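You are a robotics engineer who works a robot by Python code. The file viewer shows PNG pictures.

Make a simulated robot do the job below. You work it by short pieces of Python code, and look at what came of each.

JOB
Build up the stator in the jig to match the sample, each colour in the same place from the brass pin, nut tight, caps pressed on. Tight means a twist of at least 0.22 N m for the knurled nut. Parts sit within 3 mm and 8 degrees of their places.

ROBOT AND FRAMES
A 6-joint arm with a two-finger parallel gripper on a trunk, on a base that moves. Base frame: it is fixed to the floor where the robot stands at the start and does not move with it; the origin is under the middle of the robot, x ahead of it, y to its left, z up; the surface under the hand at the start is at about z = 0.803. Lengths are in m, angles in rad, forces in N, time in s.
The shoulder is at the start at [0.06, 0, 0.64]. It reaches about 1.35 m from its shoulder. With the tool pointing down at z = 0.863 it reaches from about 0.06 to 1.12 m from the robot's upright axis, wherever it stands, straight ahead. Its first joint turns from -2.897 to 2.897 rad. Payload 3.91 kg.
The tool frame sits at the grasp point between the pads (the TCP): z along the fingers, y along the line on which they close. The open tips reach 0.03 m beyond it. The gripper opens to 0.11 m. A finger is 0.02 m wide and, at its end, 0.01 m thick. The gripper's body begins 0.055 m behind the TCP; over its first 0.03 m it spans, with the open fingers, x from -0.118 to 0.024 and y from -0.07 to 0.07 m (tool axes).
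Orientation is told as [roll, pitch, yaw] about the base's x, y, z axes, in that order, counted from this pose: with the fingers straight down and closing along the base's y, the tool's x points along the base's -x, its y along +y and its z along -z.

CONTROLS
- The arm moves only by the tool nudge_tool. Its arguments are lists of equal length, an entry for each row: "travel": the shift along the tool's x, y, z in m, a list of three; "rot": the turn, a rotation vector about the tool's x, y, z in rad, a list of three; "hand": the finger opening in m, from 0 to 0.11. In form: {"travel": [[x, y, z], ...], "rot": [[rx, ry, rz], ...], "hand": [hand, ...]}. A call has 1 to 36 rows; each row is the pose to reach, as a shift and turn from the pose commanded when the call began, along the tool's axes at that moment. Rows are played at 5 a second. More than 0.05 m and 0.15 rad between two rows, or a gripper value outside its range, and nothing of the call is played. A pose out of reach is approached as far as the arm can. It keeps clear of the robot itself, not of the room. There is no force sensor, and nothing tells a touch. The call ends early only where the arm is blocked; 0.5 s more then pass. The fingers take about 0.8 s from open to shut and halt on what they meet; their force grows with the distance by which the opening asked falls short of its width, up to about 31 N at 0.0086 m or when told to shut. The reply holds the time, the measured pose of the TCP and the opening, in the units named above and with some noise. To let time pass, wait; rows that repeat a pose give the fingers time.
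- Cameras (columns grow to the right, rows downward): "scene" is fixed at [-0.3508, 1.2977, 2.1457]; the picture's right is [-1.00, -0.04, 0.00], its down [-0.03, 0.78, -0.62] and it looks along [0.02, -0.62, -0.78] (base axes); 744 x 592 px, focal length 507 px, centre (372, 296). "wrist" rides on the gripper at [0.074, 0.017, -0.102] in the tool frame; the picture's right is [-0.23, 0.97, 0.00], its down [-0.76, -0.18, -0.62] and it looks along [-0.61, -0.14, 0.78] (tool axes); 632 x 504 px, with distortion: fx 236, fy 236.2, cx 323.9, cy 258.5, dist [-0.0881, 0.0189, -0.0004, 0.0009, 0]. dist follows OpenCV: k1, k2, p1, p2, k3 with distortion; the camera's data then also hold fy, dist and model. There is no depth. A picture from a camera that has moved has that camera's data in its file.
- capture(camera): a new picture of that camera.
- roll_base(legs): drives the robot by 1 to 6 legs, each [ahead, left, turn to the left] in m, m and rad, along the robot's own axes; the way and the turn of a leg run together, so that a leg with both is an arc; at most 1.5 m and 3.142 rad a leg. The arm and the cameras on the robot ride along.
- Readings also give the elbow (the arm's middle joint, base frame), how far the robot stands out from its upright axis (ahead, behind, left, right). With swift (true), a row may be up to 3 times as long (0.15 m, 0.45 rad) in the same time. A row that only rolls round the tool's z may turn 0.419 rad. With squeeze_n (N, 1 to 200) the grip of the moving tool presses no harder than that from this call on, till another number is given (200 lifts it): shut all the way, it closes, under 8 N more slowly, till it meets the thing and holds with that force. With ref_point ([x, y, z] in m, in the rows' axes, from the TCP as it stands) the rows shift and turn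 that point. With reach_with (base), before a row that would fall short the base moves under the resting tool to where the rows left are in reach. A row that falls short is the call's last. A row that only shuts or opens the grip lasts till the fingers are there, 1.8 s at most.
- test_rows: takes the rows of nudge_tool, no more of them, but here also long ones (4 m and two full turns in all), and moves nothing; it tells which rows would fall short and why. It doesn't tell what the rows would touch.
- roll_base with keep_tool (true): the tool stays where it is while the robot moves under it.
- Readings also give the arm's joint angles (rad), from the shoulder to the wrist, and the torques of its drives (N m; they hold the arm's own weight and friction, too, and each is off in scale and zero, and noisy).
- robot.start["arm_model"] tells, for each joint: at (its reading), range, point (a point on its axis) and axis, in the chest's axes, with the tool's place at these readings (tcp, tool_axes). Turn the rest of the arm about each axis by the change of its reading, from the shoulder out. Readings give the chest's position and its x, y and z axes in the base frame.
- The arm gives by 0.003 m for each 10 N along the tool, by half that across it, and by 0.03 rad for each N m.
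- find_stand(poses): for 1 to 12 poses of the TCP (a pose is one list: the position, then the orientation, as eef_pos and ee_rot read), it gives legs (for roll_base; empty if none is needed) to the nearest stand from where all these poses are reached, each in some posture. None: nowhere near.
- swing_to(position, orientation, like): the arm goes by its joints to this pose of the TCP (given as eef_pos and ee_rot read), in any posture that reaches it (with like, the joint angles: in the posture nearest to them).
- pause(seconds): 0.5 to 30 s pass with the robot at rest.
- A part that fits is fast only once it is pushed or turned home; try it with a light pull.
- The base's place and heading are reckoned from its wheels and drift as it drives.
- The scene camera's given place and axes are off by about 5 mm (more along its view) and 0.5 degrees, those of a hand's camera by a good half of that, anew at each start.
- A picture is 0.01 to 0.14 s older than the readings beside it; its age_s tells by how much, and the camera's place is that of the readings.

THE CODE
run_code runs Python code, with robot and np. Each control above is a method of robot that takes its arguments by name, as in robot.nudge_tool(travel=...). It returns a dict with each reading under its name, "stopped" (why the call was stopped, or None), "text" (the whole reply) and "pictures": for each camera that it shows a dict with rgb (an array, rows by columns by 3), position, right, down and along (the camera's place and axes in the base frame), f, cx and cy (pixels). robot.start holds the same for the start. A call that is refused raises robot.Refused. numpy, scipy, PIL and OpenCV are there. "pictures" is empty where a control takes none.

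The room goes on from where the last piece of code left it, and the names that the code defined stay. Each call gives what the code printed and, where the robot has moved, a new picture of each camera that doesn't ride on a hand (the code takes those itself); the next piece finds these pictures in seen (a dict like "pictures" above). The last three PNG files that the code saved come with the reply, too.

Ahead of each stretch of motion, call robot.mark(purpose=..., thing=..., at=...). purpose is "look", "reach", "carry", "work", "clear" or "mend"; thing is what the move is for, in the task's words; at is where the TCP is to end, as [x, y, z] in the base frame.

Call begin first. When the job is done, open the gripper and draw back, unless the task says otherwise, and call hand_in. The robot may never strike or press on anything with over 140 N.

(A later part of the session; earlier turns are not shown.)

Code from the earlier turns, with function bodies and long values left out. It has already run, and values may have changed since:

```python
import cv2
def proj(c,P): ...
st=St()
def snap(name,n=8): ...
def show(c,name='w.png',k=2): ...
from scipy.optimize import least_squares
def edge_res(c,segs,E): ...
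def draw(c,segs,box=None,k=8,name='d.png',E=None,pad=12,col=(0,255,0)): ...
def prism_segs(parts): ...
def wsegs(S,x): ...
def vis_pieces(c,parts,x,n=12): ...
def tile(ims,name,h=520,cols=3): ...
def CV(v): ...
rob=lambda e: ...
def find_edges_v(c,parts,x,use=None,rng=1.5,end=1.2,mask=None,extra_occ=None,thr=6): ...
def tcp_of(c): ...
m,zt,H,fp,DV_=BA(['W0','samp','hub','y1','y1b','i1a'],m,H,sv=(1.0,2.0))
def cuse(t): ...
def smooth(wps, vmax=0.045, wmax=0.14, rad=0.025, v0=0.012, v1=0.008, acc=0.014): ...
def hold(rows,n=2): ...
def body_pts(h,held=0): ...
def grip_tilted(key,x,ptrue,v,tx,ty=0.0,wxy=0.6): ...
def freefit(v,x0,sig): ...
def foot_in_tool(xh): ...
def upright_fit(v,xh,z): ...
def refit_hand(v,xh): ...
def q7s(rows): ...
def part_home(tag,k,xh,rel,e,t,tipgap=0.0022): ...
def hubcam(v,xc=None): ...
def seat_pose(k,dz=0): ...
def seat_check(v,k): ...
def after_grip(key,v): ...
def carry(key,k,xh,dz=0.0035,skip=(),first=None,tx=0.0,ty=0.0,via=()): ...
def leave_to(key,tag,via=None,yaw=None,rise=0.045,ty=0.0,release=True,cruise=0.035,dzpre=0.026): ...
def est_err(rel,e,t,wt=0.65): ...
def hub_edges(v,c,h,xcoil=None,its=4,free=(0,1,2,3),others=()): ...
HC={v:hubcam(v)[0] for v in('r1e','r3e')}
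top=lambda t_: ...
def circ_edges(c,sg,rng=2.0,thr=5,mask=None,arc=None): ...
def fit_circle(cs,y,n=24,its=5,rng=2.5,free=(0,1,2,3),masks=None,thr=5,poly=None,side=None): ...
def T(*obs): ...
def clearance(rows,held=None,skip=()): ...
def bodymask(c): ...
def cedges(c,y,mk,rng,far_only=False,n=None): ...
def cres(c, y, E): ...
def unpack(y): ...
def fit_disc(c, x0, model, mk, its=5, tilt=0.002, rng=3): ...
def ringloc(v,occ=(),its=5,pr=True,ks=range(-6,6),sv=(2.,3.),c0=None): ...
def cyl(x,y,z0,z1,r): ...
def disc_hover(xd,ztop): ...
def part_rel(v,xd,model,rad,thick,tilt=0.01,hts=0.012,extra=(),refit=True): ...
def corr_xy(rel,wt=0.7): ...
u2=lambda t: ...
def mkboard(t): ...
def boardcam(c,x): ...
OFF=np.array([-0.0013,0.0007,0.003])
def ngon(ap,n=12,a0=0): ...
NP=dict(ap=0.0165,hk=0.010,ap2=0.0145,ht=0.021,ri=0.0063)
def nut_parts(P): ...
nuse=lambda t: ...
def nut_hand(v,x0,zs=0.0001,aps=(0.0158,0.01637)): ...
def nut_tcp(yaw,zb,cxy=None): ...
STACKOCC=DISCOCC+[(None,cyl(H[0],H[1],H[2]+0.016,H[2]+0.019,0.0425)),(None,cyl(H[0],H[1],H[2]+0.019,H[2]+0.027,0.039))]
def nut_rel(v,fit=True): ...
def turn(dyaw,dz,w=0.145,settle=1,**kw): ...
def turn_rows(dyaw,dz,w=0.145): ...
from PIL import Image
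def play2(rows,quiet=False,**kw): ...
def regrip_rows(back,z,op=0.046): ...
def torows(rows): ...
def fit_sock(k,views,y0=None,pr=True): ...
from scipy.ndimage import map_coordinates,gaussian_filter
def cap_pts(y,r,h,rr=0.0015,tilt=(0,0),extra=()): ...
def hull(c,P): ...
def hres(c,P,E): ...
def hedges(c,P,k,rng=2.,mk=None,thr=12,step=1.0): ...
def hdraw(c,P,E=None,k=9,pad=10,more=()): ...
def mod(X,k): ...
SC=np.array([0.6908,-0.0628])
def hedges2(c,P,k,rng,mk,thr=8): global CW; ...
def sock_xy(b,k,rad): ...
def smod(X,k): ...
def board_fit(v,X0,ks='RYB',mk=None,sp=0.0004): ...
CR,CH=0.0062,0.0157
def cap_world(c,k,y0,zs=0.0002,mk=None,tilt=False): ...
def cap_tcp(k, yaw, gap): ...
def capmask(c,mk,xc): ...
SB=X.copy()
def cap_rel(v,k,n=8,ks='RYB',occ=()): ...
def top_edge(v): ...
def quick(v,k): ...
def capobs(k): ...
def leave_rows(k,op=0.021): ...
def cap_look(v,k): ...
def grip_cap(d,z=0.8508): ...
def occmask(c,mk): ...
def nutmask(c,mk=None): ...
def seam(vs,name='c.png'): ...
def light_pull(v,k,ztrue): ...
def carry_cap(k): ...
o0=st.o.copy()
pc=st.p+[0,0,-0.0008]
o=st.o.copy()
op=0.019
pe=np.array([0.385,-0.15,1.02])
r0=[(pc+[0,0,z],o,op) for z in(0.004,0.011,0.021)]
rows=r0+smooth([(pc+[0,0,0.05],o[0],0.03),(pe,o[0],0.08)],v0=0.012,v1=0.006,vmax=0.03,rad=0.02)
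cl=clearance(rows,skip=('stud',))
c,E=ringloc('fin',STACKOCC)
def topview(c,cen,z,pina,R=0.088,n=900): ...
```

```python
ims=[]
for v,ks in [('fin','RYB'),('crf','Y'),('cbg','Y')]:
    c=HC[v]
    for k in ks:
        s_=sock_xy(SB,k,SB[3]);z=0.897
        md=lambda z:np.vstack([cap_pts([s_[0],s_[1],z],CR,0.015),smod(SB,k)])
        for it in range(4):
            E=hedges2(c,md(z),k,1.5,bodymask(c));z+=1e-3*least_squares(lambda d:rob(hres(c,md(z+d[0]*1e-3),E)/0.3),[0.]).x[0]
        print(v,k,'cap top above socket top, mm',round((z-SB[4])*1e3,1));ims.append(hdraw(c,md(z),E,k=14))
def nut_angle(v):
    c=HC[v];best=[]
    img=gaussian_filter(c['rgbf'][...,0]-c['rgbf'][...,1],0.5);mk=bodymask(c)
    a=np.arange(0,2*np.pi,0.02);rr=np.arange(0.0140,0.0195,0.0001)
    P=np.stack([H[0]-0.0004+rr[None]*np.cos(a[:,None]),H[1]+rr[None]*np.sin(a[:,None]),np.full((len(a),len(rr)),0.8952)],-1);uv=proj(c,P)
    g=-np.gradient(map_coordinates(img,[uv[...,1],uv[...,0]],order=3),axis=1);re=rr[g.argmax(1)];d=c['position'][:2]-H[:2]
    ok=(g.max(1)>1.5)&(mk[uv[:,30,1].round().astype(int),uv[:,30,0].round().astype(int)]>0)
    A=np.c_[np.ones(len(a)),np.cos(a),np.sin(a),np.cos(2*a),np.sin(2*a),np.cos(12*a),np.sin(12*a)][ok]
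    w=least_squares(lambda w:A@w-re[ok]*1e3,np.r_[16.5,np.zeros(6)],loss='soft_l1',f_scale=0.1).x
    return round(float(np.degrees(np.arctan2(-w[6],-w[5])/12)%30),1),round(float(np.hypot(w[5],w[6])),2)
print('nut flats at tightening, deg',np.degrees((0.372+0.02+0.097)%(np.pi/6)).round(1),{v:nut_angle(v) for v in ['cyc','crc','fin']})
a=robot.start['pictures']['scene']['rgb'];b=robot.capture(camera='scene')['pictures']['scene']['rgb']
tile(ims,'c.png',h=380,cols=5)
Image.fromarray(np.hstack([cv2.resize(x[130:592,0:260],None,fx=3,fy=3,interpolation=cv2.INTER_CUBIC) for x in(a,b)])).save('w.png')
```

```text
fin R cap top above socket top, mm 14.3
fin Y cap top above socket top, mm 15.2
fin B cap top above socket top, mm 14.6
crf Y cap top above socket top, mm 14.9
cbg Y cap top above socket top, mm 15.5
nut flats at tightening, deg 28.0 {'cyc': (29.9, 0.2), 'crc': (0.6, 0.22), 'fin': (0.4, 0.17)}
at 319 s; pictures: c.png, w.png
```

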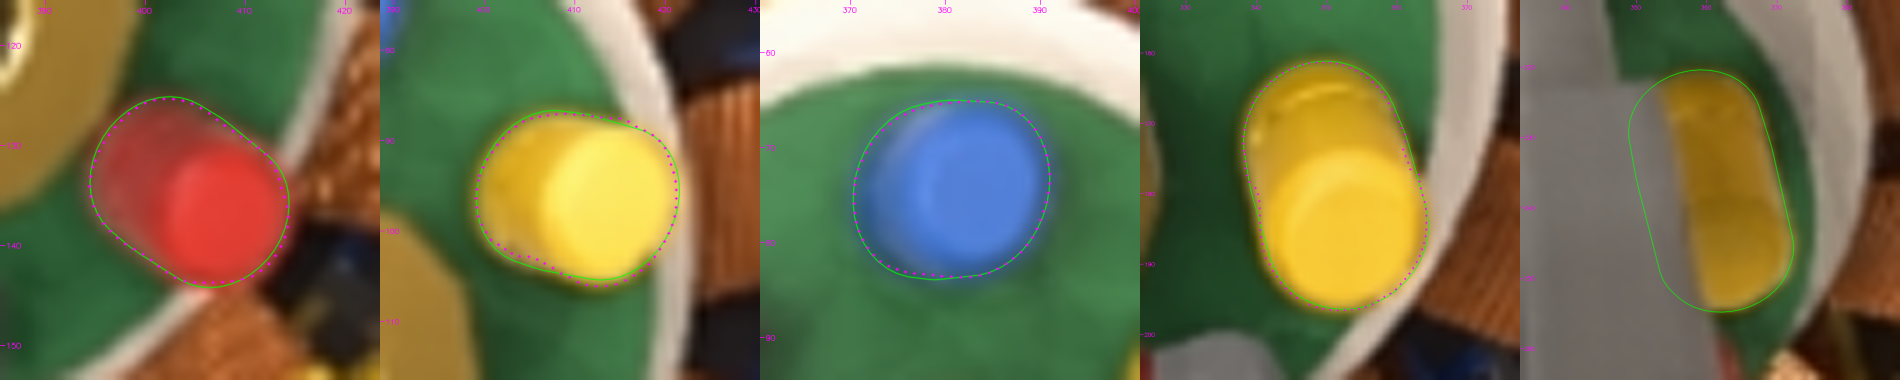

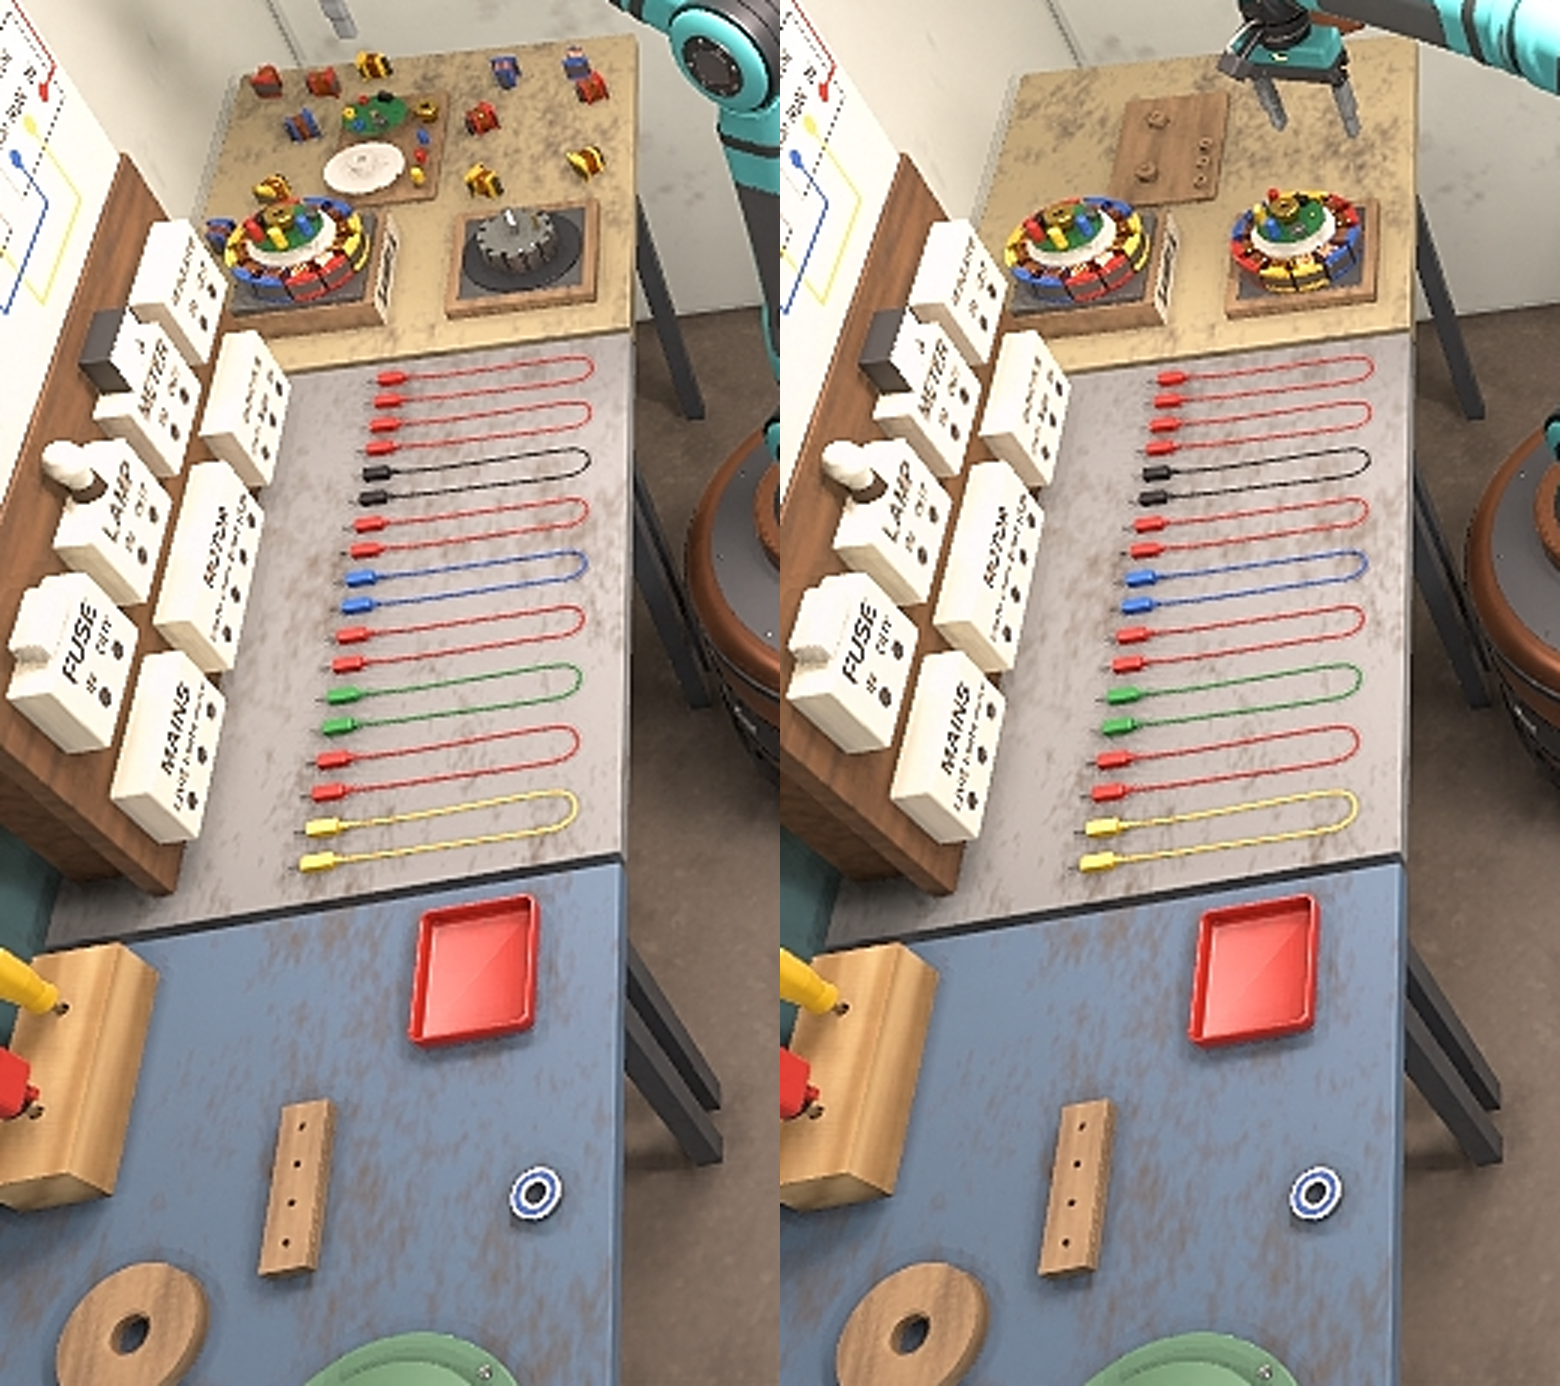

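```python
def nut_angle2(v,z=0.8952):
    c=HC[v];mk=bodymask(c);x=np.array([H[0]-0.0004,H[1],z,0.]);out=[]
    for a0 in np.radians([0,10,20]):
        y=x.copy();y[3]=a0;ap=0.0162
        for it in range(6):
            Es=find_edges_v(c,nut_parts(dict(NP,ap=ap)),y,nuse,rng=2.5 if it<2 else 1.3,mask=mk)
            def f(d):
                w=y+d[:4]*[1e-3,1e-3,1e-3,0.02];S,_=prism_segs(nut_parts(dict(NP,ap=ap+d[4]*1e-3)));return np.r_[rob(edge_res(c,wsegs(S,w),Es)/0.3),(w[2]-z)/0.0003,d[4]/5]
            s=least_squares(f,np.zeros(5));y=y+s.x[:4]*[1e-3,1e-3,1e-3,0.02];ap+=s.x[4]*1e-3
        out.append((round(float((np.degrees(y[3])+15)%30-15),1),len(Es),round(float(np.median(abs(s.fun))),2)))
    return out,draw(c,vis_pieces(c,nut_parts(dict(NP,ap=ap)),y),k=7,E=Es,name=None)
ims=[]
for v in ['n9','n10','n11','cyc','cyg','crc','crg','fin']:
    o_,im=nut_angle2(v);ims.append(im);print(v,o_,nut_angle(v))
tile(ims,'c.png',h=470,cols=4)
```

```text
n9 [(4.5, 95, 0.4), (4.3, 97, 0.37), (5.0, 97, 0.4)] (6.1, 0.07)
n10 [(3.9, 84, 0.54), (4.4, 84, 0.51), (4.0, 86, 0.53)] (5.8, 0.18)
n11 [(1.1, 85, 0.4), (1.0, 83, 0.41), (1.1, 85, 0.42)] (2.5, 0.32)
cyc [(0.2, 159, 0.58), (0.2, 159, 0.58), (0.2, 159, 0.57)] (29.9, 0.2)
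cyg [(0.4, 157, 0.5), (0.4, 157, 0.5), (0.4, 157, 0.5)] (0.5, 0.19)
crc [(0.6, 155, 0.45), (0.6, 155, 0.45), (0.6, 155, 0.45)] (0.6, 0.22)
crg [(0.2, 151, 0.4), (0.3, 150, 0.39), (0.2, 151, 0.39)] (0.3, 0.25)
fin [(1.1, 104, 0.44), (1.1, 104, 0.44), (1.1, 104, 0.43)] (0.4, 0.17)
at 319 s; pictures: c.png
```

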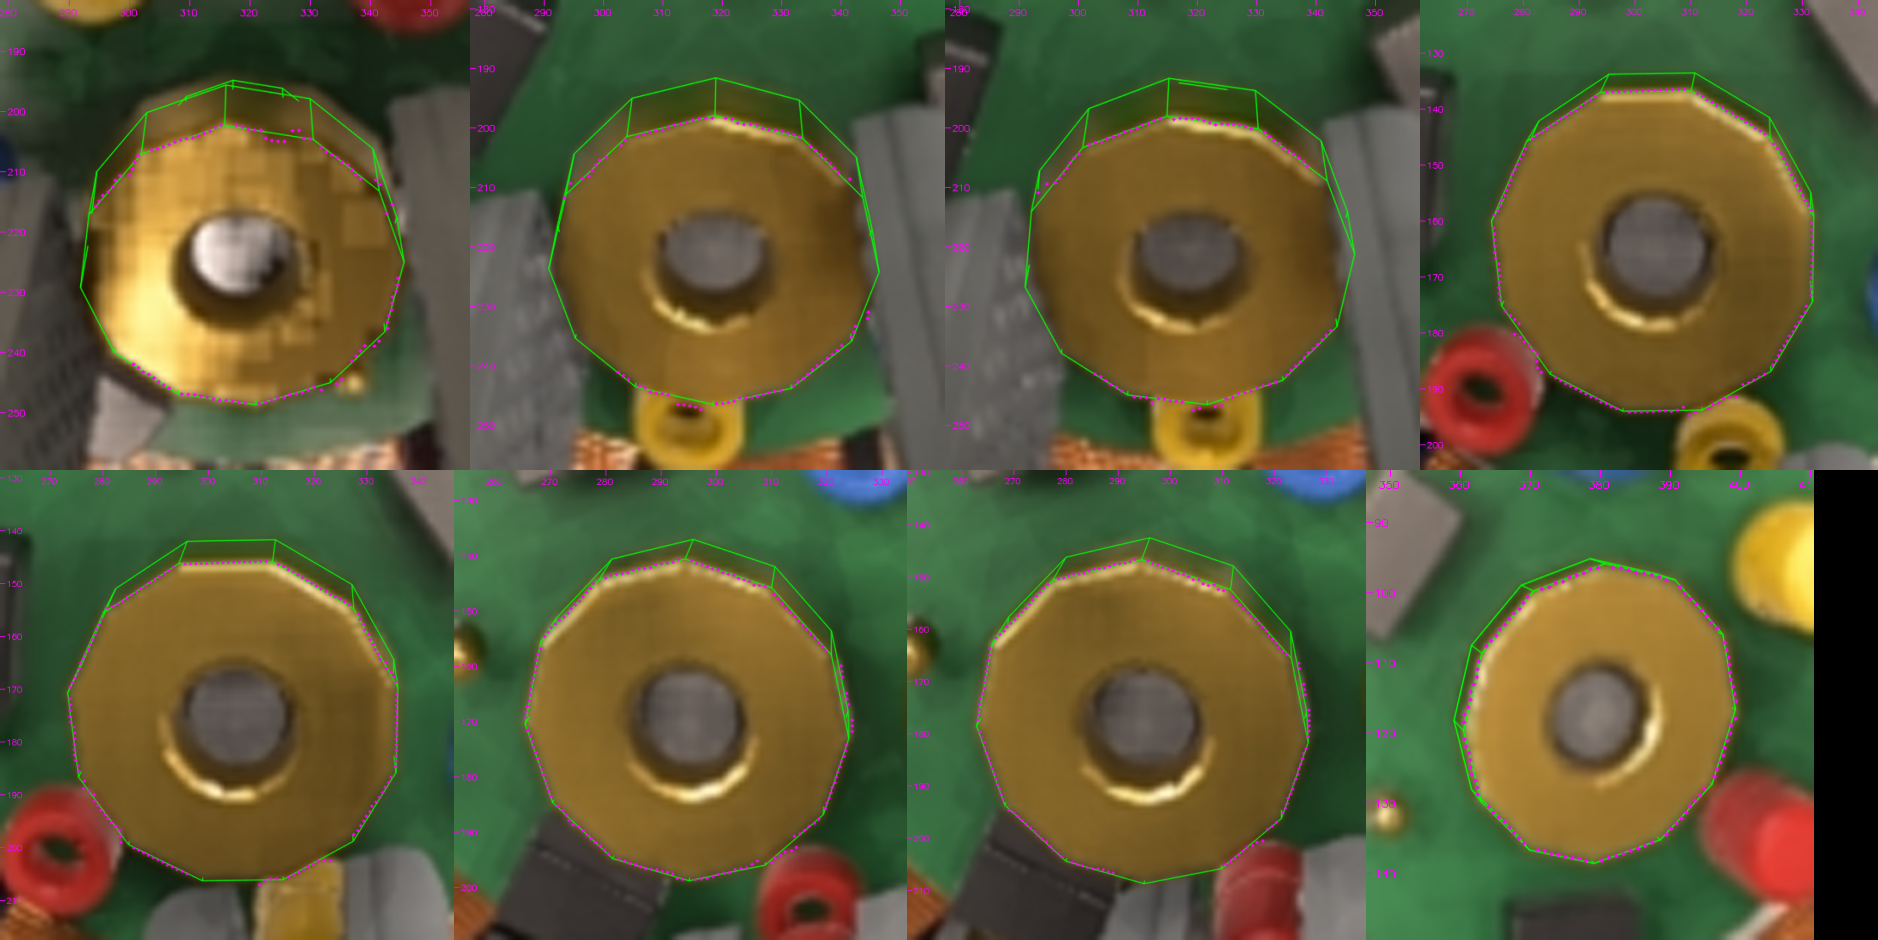

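Request:
hand_in()

```text
Handed in.
```

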